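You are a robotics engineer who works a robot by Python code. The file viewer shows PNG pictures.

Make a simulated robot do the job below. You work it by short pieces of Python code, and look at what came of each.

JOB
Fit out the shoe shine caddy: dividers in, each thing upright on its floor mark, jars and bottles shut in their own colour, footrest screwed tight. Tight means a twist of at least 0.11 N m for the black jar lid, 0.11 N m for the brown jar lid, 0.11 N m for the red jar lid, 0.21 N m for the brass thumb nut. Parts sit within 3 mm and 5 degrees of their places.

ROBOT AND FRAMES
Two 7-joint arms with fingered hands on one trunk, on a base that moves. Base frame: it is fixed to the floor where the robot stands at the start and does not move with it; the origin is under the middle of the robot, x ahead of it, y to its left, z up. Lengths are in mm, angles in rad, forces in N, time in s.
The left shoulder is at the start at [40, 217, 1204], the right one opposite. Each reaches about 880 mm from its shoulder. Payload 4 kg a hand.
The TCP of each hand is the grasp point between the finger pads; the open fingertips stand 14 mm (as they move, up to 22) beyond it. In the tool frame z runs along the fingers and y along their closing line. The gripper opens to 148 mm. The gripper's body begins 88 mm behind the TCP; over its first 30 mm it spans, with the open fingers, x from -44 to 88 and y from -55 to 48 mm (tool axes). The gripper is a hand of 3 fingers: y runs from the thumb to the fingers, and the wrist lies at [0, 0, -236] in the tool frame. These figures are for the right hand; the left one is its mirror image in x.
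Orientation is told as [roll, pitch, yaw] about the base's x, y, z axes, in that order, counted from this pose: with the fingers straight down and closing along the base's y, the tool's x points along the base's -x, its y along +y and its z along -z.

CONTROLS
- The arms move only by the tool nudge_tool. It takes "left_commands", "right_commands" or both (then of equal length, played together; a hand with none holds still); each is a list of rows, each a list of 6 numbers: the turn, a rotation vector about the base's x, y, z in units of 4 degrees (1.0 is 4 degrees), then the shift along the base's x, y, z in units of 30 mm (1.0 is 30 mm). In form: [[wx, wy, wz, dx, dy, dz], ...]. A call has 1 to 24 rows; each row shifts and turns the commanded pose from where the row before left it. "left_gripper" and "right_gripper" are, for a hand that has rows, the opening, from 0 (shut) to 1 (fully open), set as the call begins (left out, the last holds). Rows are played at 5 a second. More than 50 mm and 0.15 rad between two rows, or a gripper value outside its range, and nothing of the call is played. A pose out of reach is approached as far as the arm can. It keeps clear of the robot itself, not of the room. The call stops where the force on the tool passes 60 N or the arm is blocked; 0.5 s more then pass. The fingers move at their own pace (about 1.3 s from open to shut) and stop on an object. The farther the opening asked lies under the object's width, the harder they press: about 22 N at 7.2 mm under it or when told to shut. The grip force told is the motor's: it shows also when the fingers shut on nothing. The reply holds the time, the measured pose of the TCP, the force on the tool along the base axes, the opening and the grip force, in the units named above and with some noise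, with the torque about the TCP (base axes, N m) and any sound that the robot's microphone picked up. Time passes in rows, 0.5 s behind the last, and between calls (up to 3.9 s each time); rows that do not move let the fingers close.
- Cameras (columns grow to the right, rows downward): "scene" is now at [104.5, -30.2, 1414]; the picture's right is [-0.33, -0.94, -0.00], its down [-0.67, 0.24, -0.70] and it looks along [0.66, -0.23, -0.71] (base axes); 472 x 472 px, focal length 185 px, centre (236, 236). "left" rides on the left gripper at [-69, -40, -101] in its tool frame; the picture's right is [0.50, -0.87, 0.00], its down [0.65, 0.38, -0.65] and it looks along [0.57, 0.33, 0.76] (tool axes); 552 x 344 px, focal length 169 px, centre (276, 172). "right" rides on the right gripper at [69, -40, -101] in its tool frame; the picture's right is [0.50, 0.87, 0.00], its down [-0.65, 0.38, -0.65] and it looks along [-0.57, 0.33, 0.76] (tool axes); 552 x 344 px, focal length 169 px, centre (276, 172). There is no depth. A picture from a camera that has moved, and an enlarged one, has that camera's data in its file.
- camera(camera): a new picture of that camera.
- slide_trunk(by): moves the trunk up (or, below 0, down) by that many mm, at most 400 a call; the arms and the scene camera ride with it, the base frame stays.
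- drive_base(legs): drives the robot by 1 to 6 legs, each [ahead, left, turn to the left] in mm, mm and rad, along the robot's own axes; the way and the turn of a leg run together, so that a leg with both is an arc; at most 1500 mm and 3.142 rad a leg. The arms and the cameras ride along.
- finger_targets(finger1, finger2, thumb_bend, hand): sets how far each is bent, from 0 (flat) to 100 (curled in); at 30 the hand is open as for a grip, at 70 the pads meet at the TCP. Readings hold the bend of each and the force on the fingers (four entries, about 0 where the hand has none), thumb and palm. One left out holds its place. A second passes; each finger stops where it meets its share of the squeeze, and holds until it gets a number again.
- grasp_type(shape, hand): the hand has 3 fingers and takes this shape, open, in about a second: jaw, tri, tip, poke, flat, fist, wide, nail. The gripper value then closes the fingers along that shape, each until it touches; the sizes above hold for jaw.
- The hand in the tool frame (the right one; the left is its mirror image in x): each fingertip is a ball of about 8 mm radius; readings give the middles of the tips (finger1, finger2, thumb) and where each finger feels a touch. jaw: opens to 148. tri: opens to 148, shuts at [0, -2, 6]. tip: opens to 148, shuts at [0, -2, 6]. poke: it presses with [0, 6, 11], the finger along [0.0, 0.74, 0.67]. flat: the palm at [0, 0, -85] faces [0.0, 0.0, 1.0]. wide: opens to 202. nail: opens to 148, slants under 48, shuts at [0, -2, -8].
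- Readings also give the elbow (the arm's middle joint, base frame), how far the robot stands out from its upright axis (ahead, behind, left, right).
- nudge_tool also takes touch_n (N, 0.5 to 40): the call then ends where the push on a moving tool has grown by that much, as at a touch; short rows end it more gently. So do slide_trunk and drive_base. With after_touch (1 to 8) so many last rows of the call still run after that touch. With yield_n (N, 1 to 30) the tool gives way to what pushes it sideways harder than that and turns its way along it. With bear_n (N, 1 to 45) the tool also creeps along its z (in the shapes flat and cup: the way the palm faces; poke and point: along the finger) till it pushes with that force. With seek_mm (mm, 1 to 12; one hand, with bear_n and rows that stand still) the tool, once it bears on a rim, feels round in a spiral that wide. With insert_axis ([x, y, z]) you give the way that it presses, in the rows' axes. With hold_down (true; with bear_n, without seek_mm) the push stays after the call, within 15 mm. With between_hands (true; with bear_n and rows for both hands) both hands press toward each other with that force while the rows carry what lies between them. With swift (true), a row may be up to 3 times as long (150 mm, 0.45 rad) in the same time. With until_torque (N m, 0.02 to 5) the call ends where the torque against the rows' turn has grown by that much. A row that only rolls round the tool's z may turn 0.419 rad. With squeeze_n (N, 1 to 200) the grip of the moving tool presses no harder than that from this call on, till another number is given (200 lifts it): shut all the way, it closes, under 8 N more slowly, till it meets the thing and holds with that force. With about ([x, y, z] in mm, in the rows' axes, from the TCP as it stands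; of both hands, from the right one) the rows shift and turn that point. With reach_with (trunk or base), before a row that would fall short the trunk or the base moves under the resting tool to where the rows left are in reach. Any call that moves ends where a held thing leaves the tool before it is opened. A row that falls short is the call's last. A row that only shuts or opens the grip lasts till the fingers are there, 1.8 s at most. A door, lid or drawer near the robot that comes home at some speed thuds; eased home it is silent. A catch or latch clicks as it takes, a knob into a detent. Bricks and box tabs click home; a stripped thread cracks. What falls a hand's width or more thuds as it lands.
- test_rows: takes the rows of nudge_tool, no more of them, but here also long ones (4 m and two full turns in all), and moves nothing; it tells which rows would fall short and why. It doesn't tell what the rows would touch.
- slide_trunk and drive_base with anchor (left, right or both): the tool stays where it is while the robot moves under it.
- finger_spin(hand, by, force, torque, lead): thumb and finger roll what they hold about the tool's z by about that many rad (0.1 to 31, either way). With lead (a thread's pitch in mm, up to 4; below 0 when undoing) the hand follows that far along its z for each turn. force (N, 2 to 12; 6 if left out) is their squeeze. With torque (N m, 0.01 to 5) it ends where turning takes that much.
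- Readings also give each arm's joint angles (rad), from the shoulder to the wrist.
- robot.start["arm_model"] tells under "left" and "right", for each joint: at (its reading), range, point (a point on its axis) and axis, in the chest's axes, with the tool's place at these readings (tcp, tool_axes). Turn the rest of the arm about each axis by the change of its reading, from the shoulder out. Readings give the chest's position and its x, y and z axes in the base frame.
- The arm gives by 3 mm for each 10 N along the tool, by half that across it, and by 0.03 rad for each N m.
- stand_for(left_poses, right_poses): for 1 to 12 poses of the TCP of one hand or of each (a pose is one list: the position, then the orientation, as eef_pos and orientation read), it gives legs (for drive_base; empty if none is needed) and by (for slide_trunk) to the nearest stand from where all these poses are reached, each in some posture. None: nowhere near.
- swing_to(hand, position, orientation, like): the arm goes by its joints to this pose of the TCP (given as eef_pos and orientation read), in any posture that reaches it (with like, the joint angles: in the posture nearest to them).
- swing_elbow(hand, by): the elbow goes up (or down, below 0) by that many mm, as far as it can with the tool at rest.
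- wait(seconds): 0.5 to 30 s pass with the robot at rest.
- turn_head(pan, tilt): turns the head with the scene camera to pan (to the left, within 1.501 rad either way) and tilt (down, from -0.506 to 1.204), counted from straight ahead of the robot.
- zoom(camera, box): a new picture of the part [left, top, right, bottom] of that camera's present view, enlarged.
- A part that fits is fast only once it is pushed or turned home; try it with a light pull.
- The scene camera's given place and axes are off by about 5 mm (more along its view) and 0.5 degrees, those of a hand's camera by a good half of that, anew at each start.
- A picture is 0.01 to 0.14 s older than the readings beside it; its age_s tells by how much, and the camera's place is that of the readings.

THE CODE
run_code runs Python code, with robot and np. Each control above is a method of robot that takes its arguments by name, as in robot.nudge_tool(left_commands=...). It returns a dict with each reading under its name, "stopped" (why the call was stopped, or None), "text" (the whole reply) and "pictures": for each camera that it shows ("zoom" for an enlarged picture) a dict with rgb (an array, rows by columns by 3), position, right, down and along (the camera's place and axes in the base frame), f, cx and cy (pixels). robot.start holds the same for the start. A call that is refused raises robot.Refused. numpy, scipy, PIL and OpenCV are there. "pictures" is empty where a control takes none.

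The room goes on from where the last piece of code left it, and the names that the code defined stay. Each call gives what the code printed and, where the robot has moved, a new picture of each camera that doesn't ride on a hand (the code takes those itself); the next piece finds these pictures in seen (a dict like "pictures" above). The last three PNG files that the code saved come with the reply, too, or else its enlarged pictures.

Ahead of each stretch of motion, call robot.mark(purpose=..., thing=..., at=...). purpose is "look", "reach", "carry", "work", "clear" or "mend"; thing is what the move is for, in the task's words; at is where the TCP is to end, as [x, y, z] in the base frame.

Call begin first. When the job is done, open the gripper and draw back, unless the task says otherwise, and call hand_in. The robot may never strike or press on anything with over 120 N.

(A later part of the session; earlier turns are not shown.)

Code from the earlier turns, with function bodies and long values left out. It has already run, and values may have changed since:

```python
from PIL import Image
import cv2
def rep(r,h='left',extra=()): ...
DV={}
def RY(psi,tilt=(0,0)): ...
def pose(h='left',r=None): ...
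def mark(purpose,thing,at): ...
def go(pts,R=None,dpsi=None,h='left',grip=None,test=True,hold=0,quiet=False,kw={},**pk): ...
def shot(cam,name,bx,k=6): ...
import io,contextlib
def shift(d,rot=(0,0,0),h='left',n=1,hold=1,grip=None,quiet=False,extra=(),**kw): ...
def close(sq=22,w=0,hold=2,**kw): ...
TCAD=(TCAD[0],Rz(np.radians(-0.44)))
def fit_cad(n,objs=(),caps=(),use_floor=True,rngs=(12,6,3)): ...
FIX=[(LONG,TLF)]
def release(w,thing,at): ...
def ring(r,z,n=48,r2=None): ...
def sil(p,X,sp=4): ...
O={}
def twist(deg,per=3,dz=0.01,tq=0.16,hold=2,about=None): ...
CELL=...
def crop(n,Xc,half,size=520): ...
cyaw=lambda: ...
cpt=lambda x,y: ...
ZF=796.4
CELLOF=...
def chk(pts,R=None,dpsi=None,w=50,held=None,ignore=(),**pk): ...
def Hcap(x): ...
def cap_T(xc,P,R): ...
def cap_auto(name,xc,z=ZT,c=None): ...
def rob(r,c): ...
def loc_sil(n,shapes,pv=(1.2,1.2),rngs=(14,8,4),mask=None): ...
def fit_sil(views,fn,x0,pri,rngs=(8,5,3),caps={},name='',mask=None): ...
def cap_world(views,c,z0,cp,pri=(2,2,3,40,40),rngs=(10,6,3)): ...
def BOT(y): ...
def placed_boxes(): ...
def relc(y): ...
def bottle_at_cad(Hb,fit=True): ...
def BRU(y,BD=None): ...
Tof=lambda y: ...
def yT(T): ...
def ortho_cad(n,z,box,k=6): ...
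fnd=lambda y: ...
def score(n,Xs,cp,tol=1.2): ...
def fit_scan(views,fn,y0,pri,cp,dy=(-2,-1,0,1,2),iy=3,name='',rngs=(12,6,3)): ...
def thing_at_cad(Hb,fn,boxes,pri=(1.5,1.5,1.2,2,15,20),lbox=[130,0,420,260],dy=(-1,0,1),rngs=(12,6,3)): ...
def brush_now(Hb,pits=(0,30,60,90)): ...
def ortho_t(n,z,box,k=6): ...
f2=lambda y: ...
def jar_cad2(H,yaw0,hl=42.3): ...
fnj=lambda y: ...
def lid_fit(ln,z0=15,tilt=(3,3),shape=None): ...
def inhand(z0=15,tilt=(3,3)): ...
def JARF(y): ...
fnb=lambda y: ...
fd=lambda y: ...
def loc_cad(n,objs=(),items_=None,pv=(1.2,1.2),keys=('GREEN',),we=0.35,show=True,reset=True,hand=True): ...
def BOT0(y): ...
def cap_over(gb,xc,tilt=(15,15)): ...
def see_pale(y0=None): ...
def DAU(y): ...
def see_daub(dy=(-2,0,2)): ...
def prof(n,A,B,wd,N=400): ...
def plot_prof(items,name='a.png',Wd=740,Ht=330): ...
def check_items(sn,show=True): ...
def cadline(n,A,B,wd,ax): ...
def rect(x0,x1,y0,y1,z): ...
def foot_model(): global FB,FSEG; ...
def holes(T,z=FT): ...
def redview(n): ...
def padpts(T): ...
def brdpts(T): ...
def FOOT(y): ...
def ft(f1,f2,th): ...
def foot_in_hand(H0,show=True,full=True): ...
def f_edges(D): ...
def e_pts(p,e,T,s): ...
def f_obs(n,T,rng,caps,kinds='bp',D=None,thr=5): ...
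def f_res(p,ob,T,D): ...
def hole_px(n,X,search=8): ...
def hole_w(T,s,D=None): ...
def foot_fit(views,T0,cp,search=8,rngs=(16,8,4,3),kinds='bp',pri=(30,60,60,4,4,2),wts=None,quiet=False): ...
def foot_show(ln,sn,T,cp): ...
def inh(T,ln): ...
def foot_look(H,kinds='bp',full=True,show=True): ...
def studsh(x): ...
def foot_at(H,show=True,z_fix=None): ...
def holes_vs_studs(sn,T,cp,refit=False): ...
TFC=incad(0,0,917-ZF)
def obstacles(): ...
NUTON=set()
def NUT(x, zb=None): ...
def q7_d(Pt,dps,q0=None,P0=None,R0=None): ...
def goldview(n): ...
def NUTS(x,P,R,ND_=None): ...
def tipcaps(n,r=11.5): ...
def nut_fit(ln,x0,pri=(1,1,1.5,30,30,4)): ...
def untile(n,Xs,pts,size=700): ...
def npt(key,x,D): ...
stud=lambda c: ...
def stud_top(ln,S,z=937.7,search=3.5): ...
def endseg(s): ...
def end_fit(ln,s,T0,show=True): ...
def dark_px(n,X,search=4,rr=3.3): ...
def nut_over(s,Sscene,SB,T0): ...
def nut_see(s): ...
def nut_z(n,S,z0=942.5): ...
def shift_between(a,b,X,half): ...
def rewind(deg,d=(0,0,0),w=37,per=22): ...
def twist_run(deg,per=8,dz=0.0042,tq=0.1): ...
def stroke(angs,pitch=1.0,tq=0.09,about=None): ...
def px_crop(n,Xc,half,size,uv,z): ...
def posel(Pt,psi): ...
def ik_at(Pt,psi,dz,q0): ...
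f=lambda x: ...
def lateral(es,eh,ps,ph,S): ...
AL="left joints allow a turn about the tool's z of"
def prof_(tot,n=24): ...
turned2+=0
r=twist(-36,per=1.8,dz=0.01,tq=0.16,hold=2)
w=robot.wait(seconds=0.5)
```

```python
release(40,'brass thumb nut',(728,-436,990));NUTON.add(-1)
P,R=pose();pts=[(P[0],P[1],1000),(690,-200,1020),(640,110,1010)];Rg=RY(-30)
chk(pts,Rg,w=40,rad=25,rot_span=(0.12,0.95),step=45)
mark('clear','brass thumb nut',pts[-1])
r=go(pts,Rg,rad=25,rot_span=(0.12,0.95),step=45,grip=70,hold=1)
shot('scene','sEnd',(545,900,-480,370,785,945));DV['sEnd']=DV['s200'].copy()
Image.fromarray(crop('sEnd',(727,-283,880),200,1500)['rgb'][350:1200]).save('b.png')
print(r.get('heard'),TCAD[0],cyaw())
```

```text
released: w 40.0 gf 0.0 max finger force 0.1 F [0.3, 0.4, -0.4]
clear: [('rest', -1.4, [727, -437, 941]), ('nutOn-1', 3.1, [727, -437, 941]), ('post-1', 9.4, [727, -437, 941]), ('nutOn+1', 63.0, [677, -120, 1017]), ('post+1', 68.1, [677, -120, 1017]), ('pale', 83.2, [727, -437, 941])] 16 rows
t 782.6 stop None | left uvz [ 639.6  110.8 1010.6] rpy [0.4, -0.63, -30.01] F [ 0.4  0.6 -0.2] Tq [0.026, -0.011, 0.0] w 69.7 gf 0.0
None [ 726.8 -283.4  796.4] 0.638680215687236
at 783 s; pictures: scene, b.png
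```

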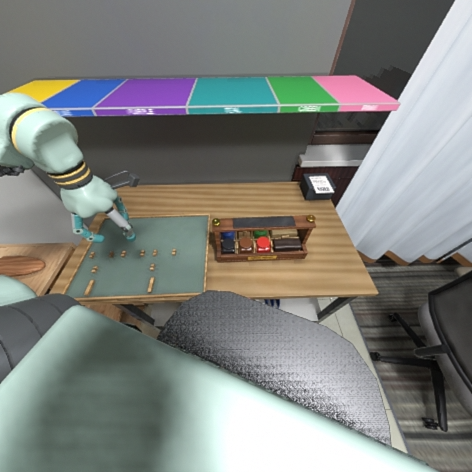

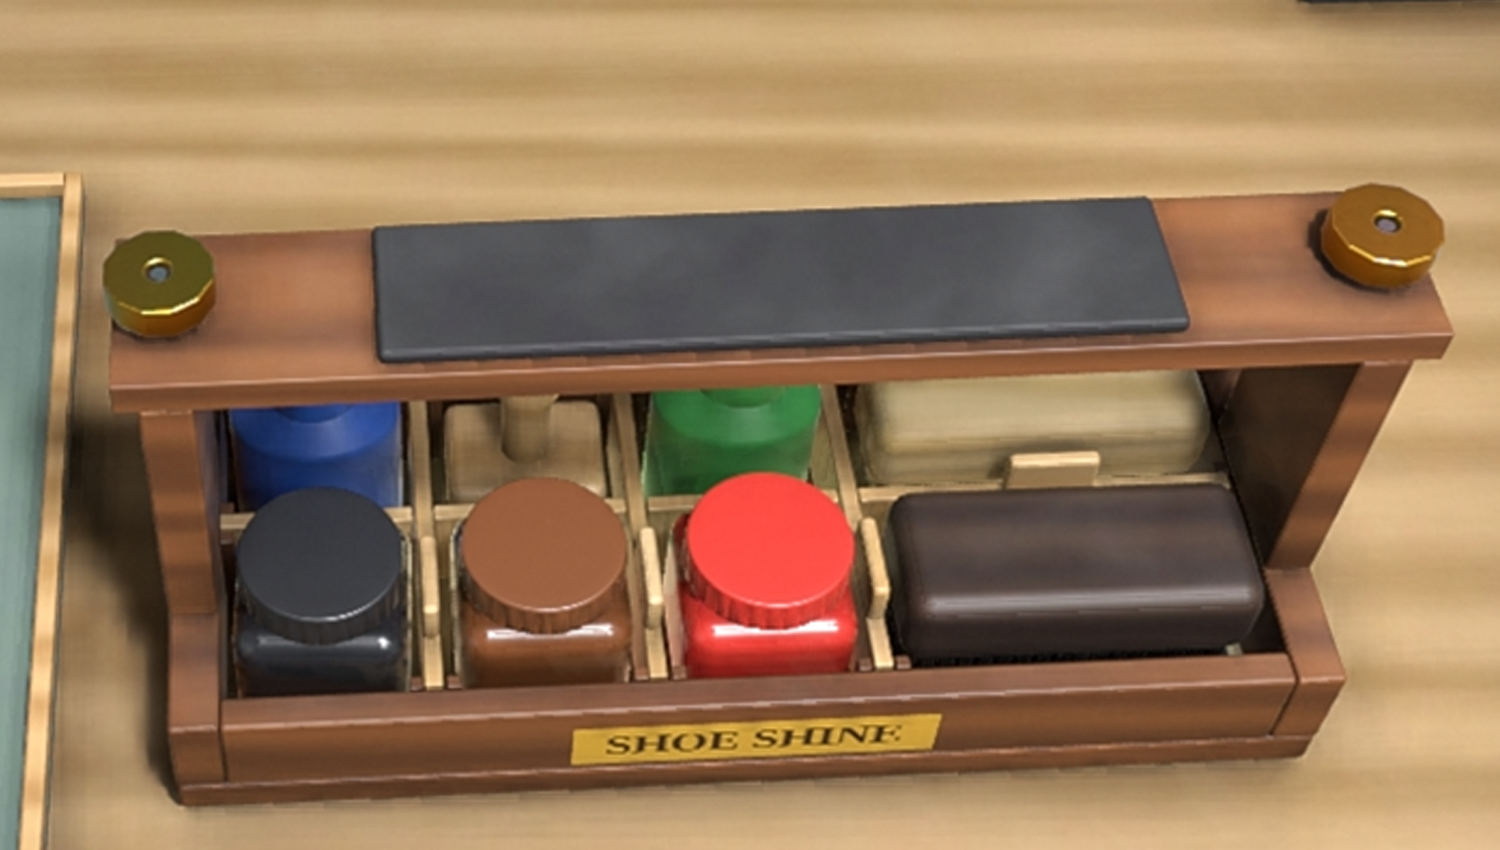

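```python
fit_cad('sEnd',FIX+placed_boxes()+[(FB,TFC)],(),use_floor=False)
spec=[]
for k in('black','brown','red'):
    c=cpt(*CELL[CELLOF[k]]);fn=lambda x:[np.r_[ring(x[2],ZF+43),ring(x[2],ZF+54.4),ring(x[2]-.6,ZF+55)]+[x[0],x[1],0]]
    with contextlib.redirect_stdout(io.StringIO()): x=fit_sil(['sEnd'],fn,np.r_[c,22.6],[3,3,.4],rngs=(5,3,2.5))
    print(k,'off',(TCAD[1].T@np.r_[x[:2]-c,0])[:2]);spec.append(('sEnd',fn(x)))
c=cpt(*CELL['DARK']);fn=lambda y:BRU(y,list(O['dark'][3:8]))
with contextlib.redirect_stdout(io.StringIO()): y=fit_scan(['sEnd'],fn,np.r_[c,ZF,cyaw(),0,0],(2,2,.1,2,1,1),(),dy=(-2,-1,0,1,2),rngs=(5,3,2.5))
print('dark off',relc(y)[:4]-[*CELL['DARK'],0,0])
# back row: draw each at the place last measured before the footrest went on
back=BOT(O['greenb_chk'])+BOT(O['blueb_chk'])+DAU(np.r_[cpt(29.6,56.7),ZF,cyaw()-90.7,0,0])+BRU(np.r_[cpt(30.4,-90.9),ZF,cyaw(),0,0],list(O['pale'][3:8]))
q=crop('sEnd',(757,-283,840),165,1500);im=q['rgb'].copy()
for X in back:
    for z in sil(q,X,5)[0]: cv2.circle(im,(int(z[0]),int(z[1])),0,(0,255,255),1)
Image.fromarray(im[560:960]).save('a.png')
Image.fromarray(crop('sEnd',(720,140,790),260,1100)['rgb'][200:950]).save('b.png')
z=robot.zoom(camera='scene',box=[280,150,360,230]);Image.fromarray(z['pictures']['zoom']['rgb']).save('c.png')
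```

```text
caddy [ 726.6 -283.4  796.4] 0.65 0 0.2
black off [ 1.7 -1. ]
brown off [1.7 0.5]
red off [-0.1 -0.4]
dark off [ 0.6  0.8 -0.  -1.2]
at 783 s; pictures: a.png, b.png, c.png
```

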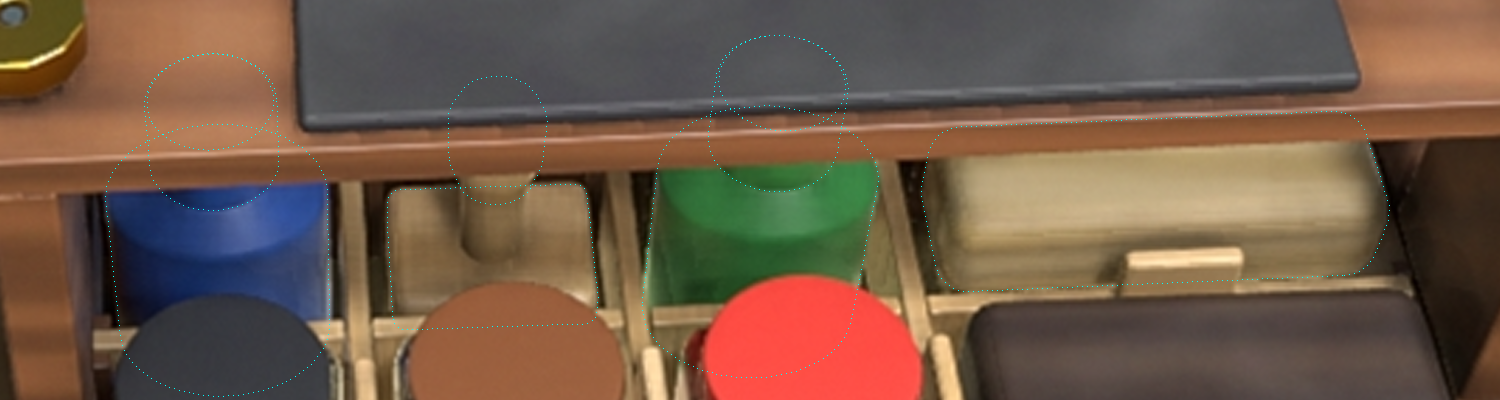

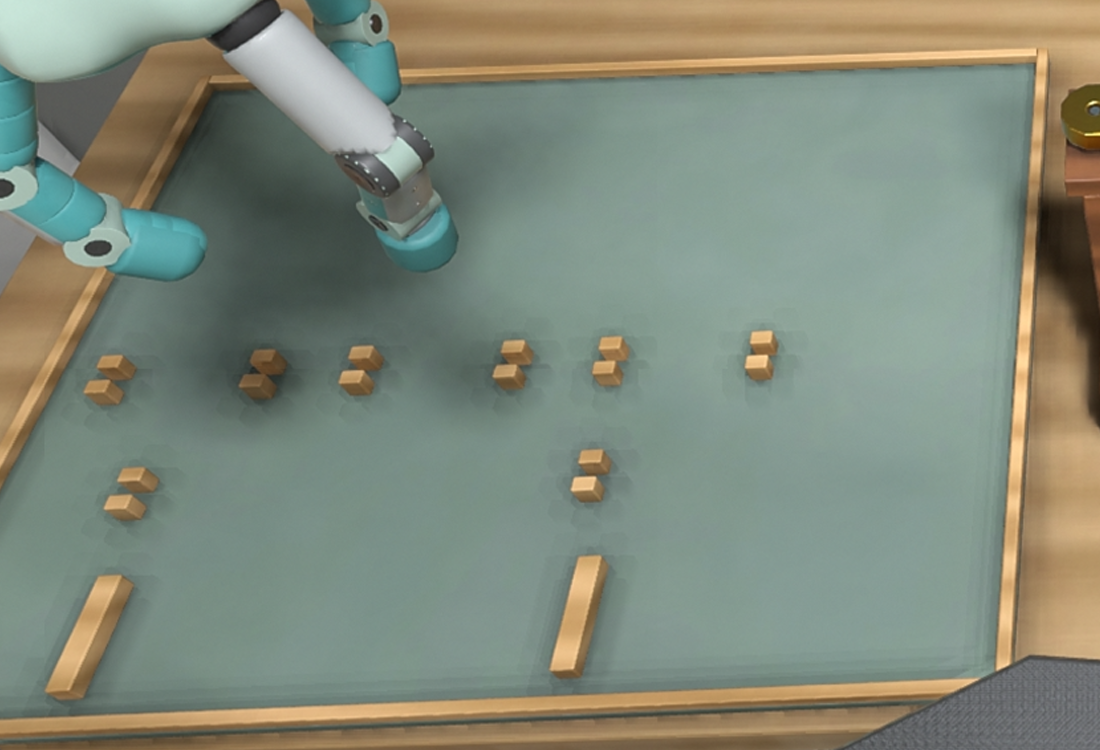

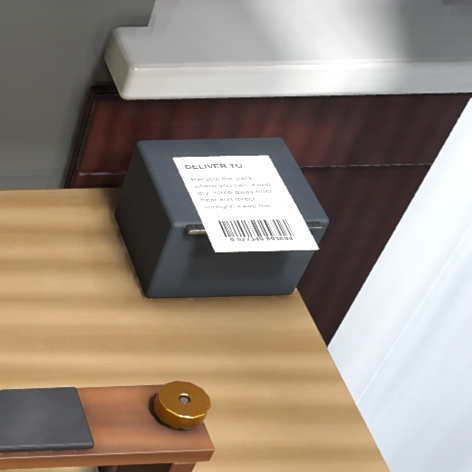

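Request:
hand_in()

```text
Handed in.
```

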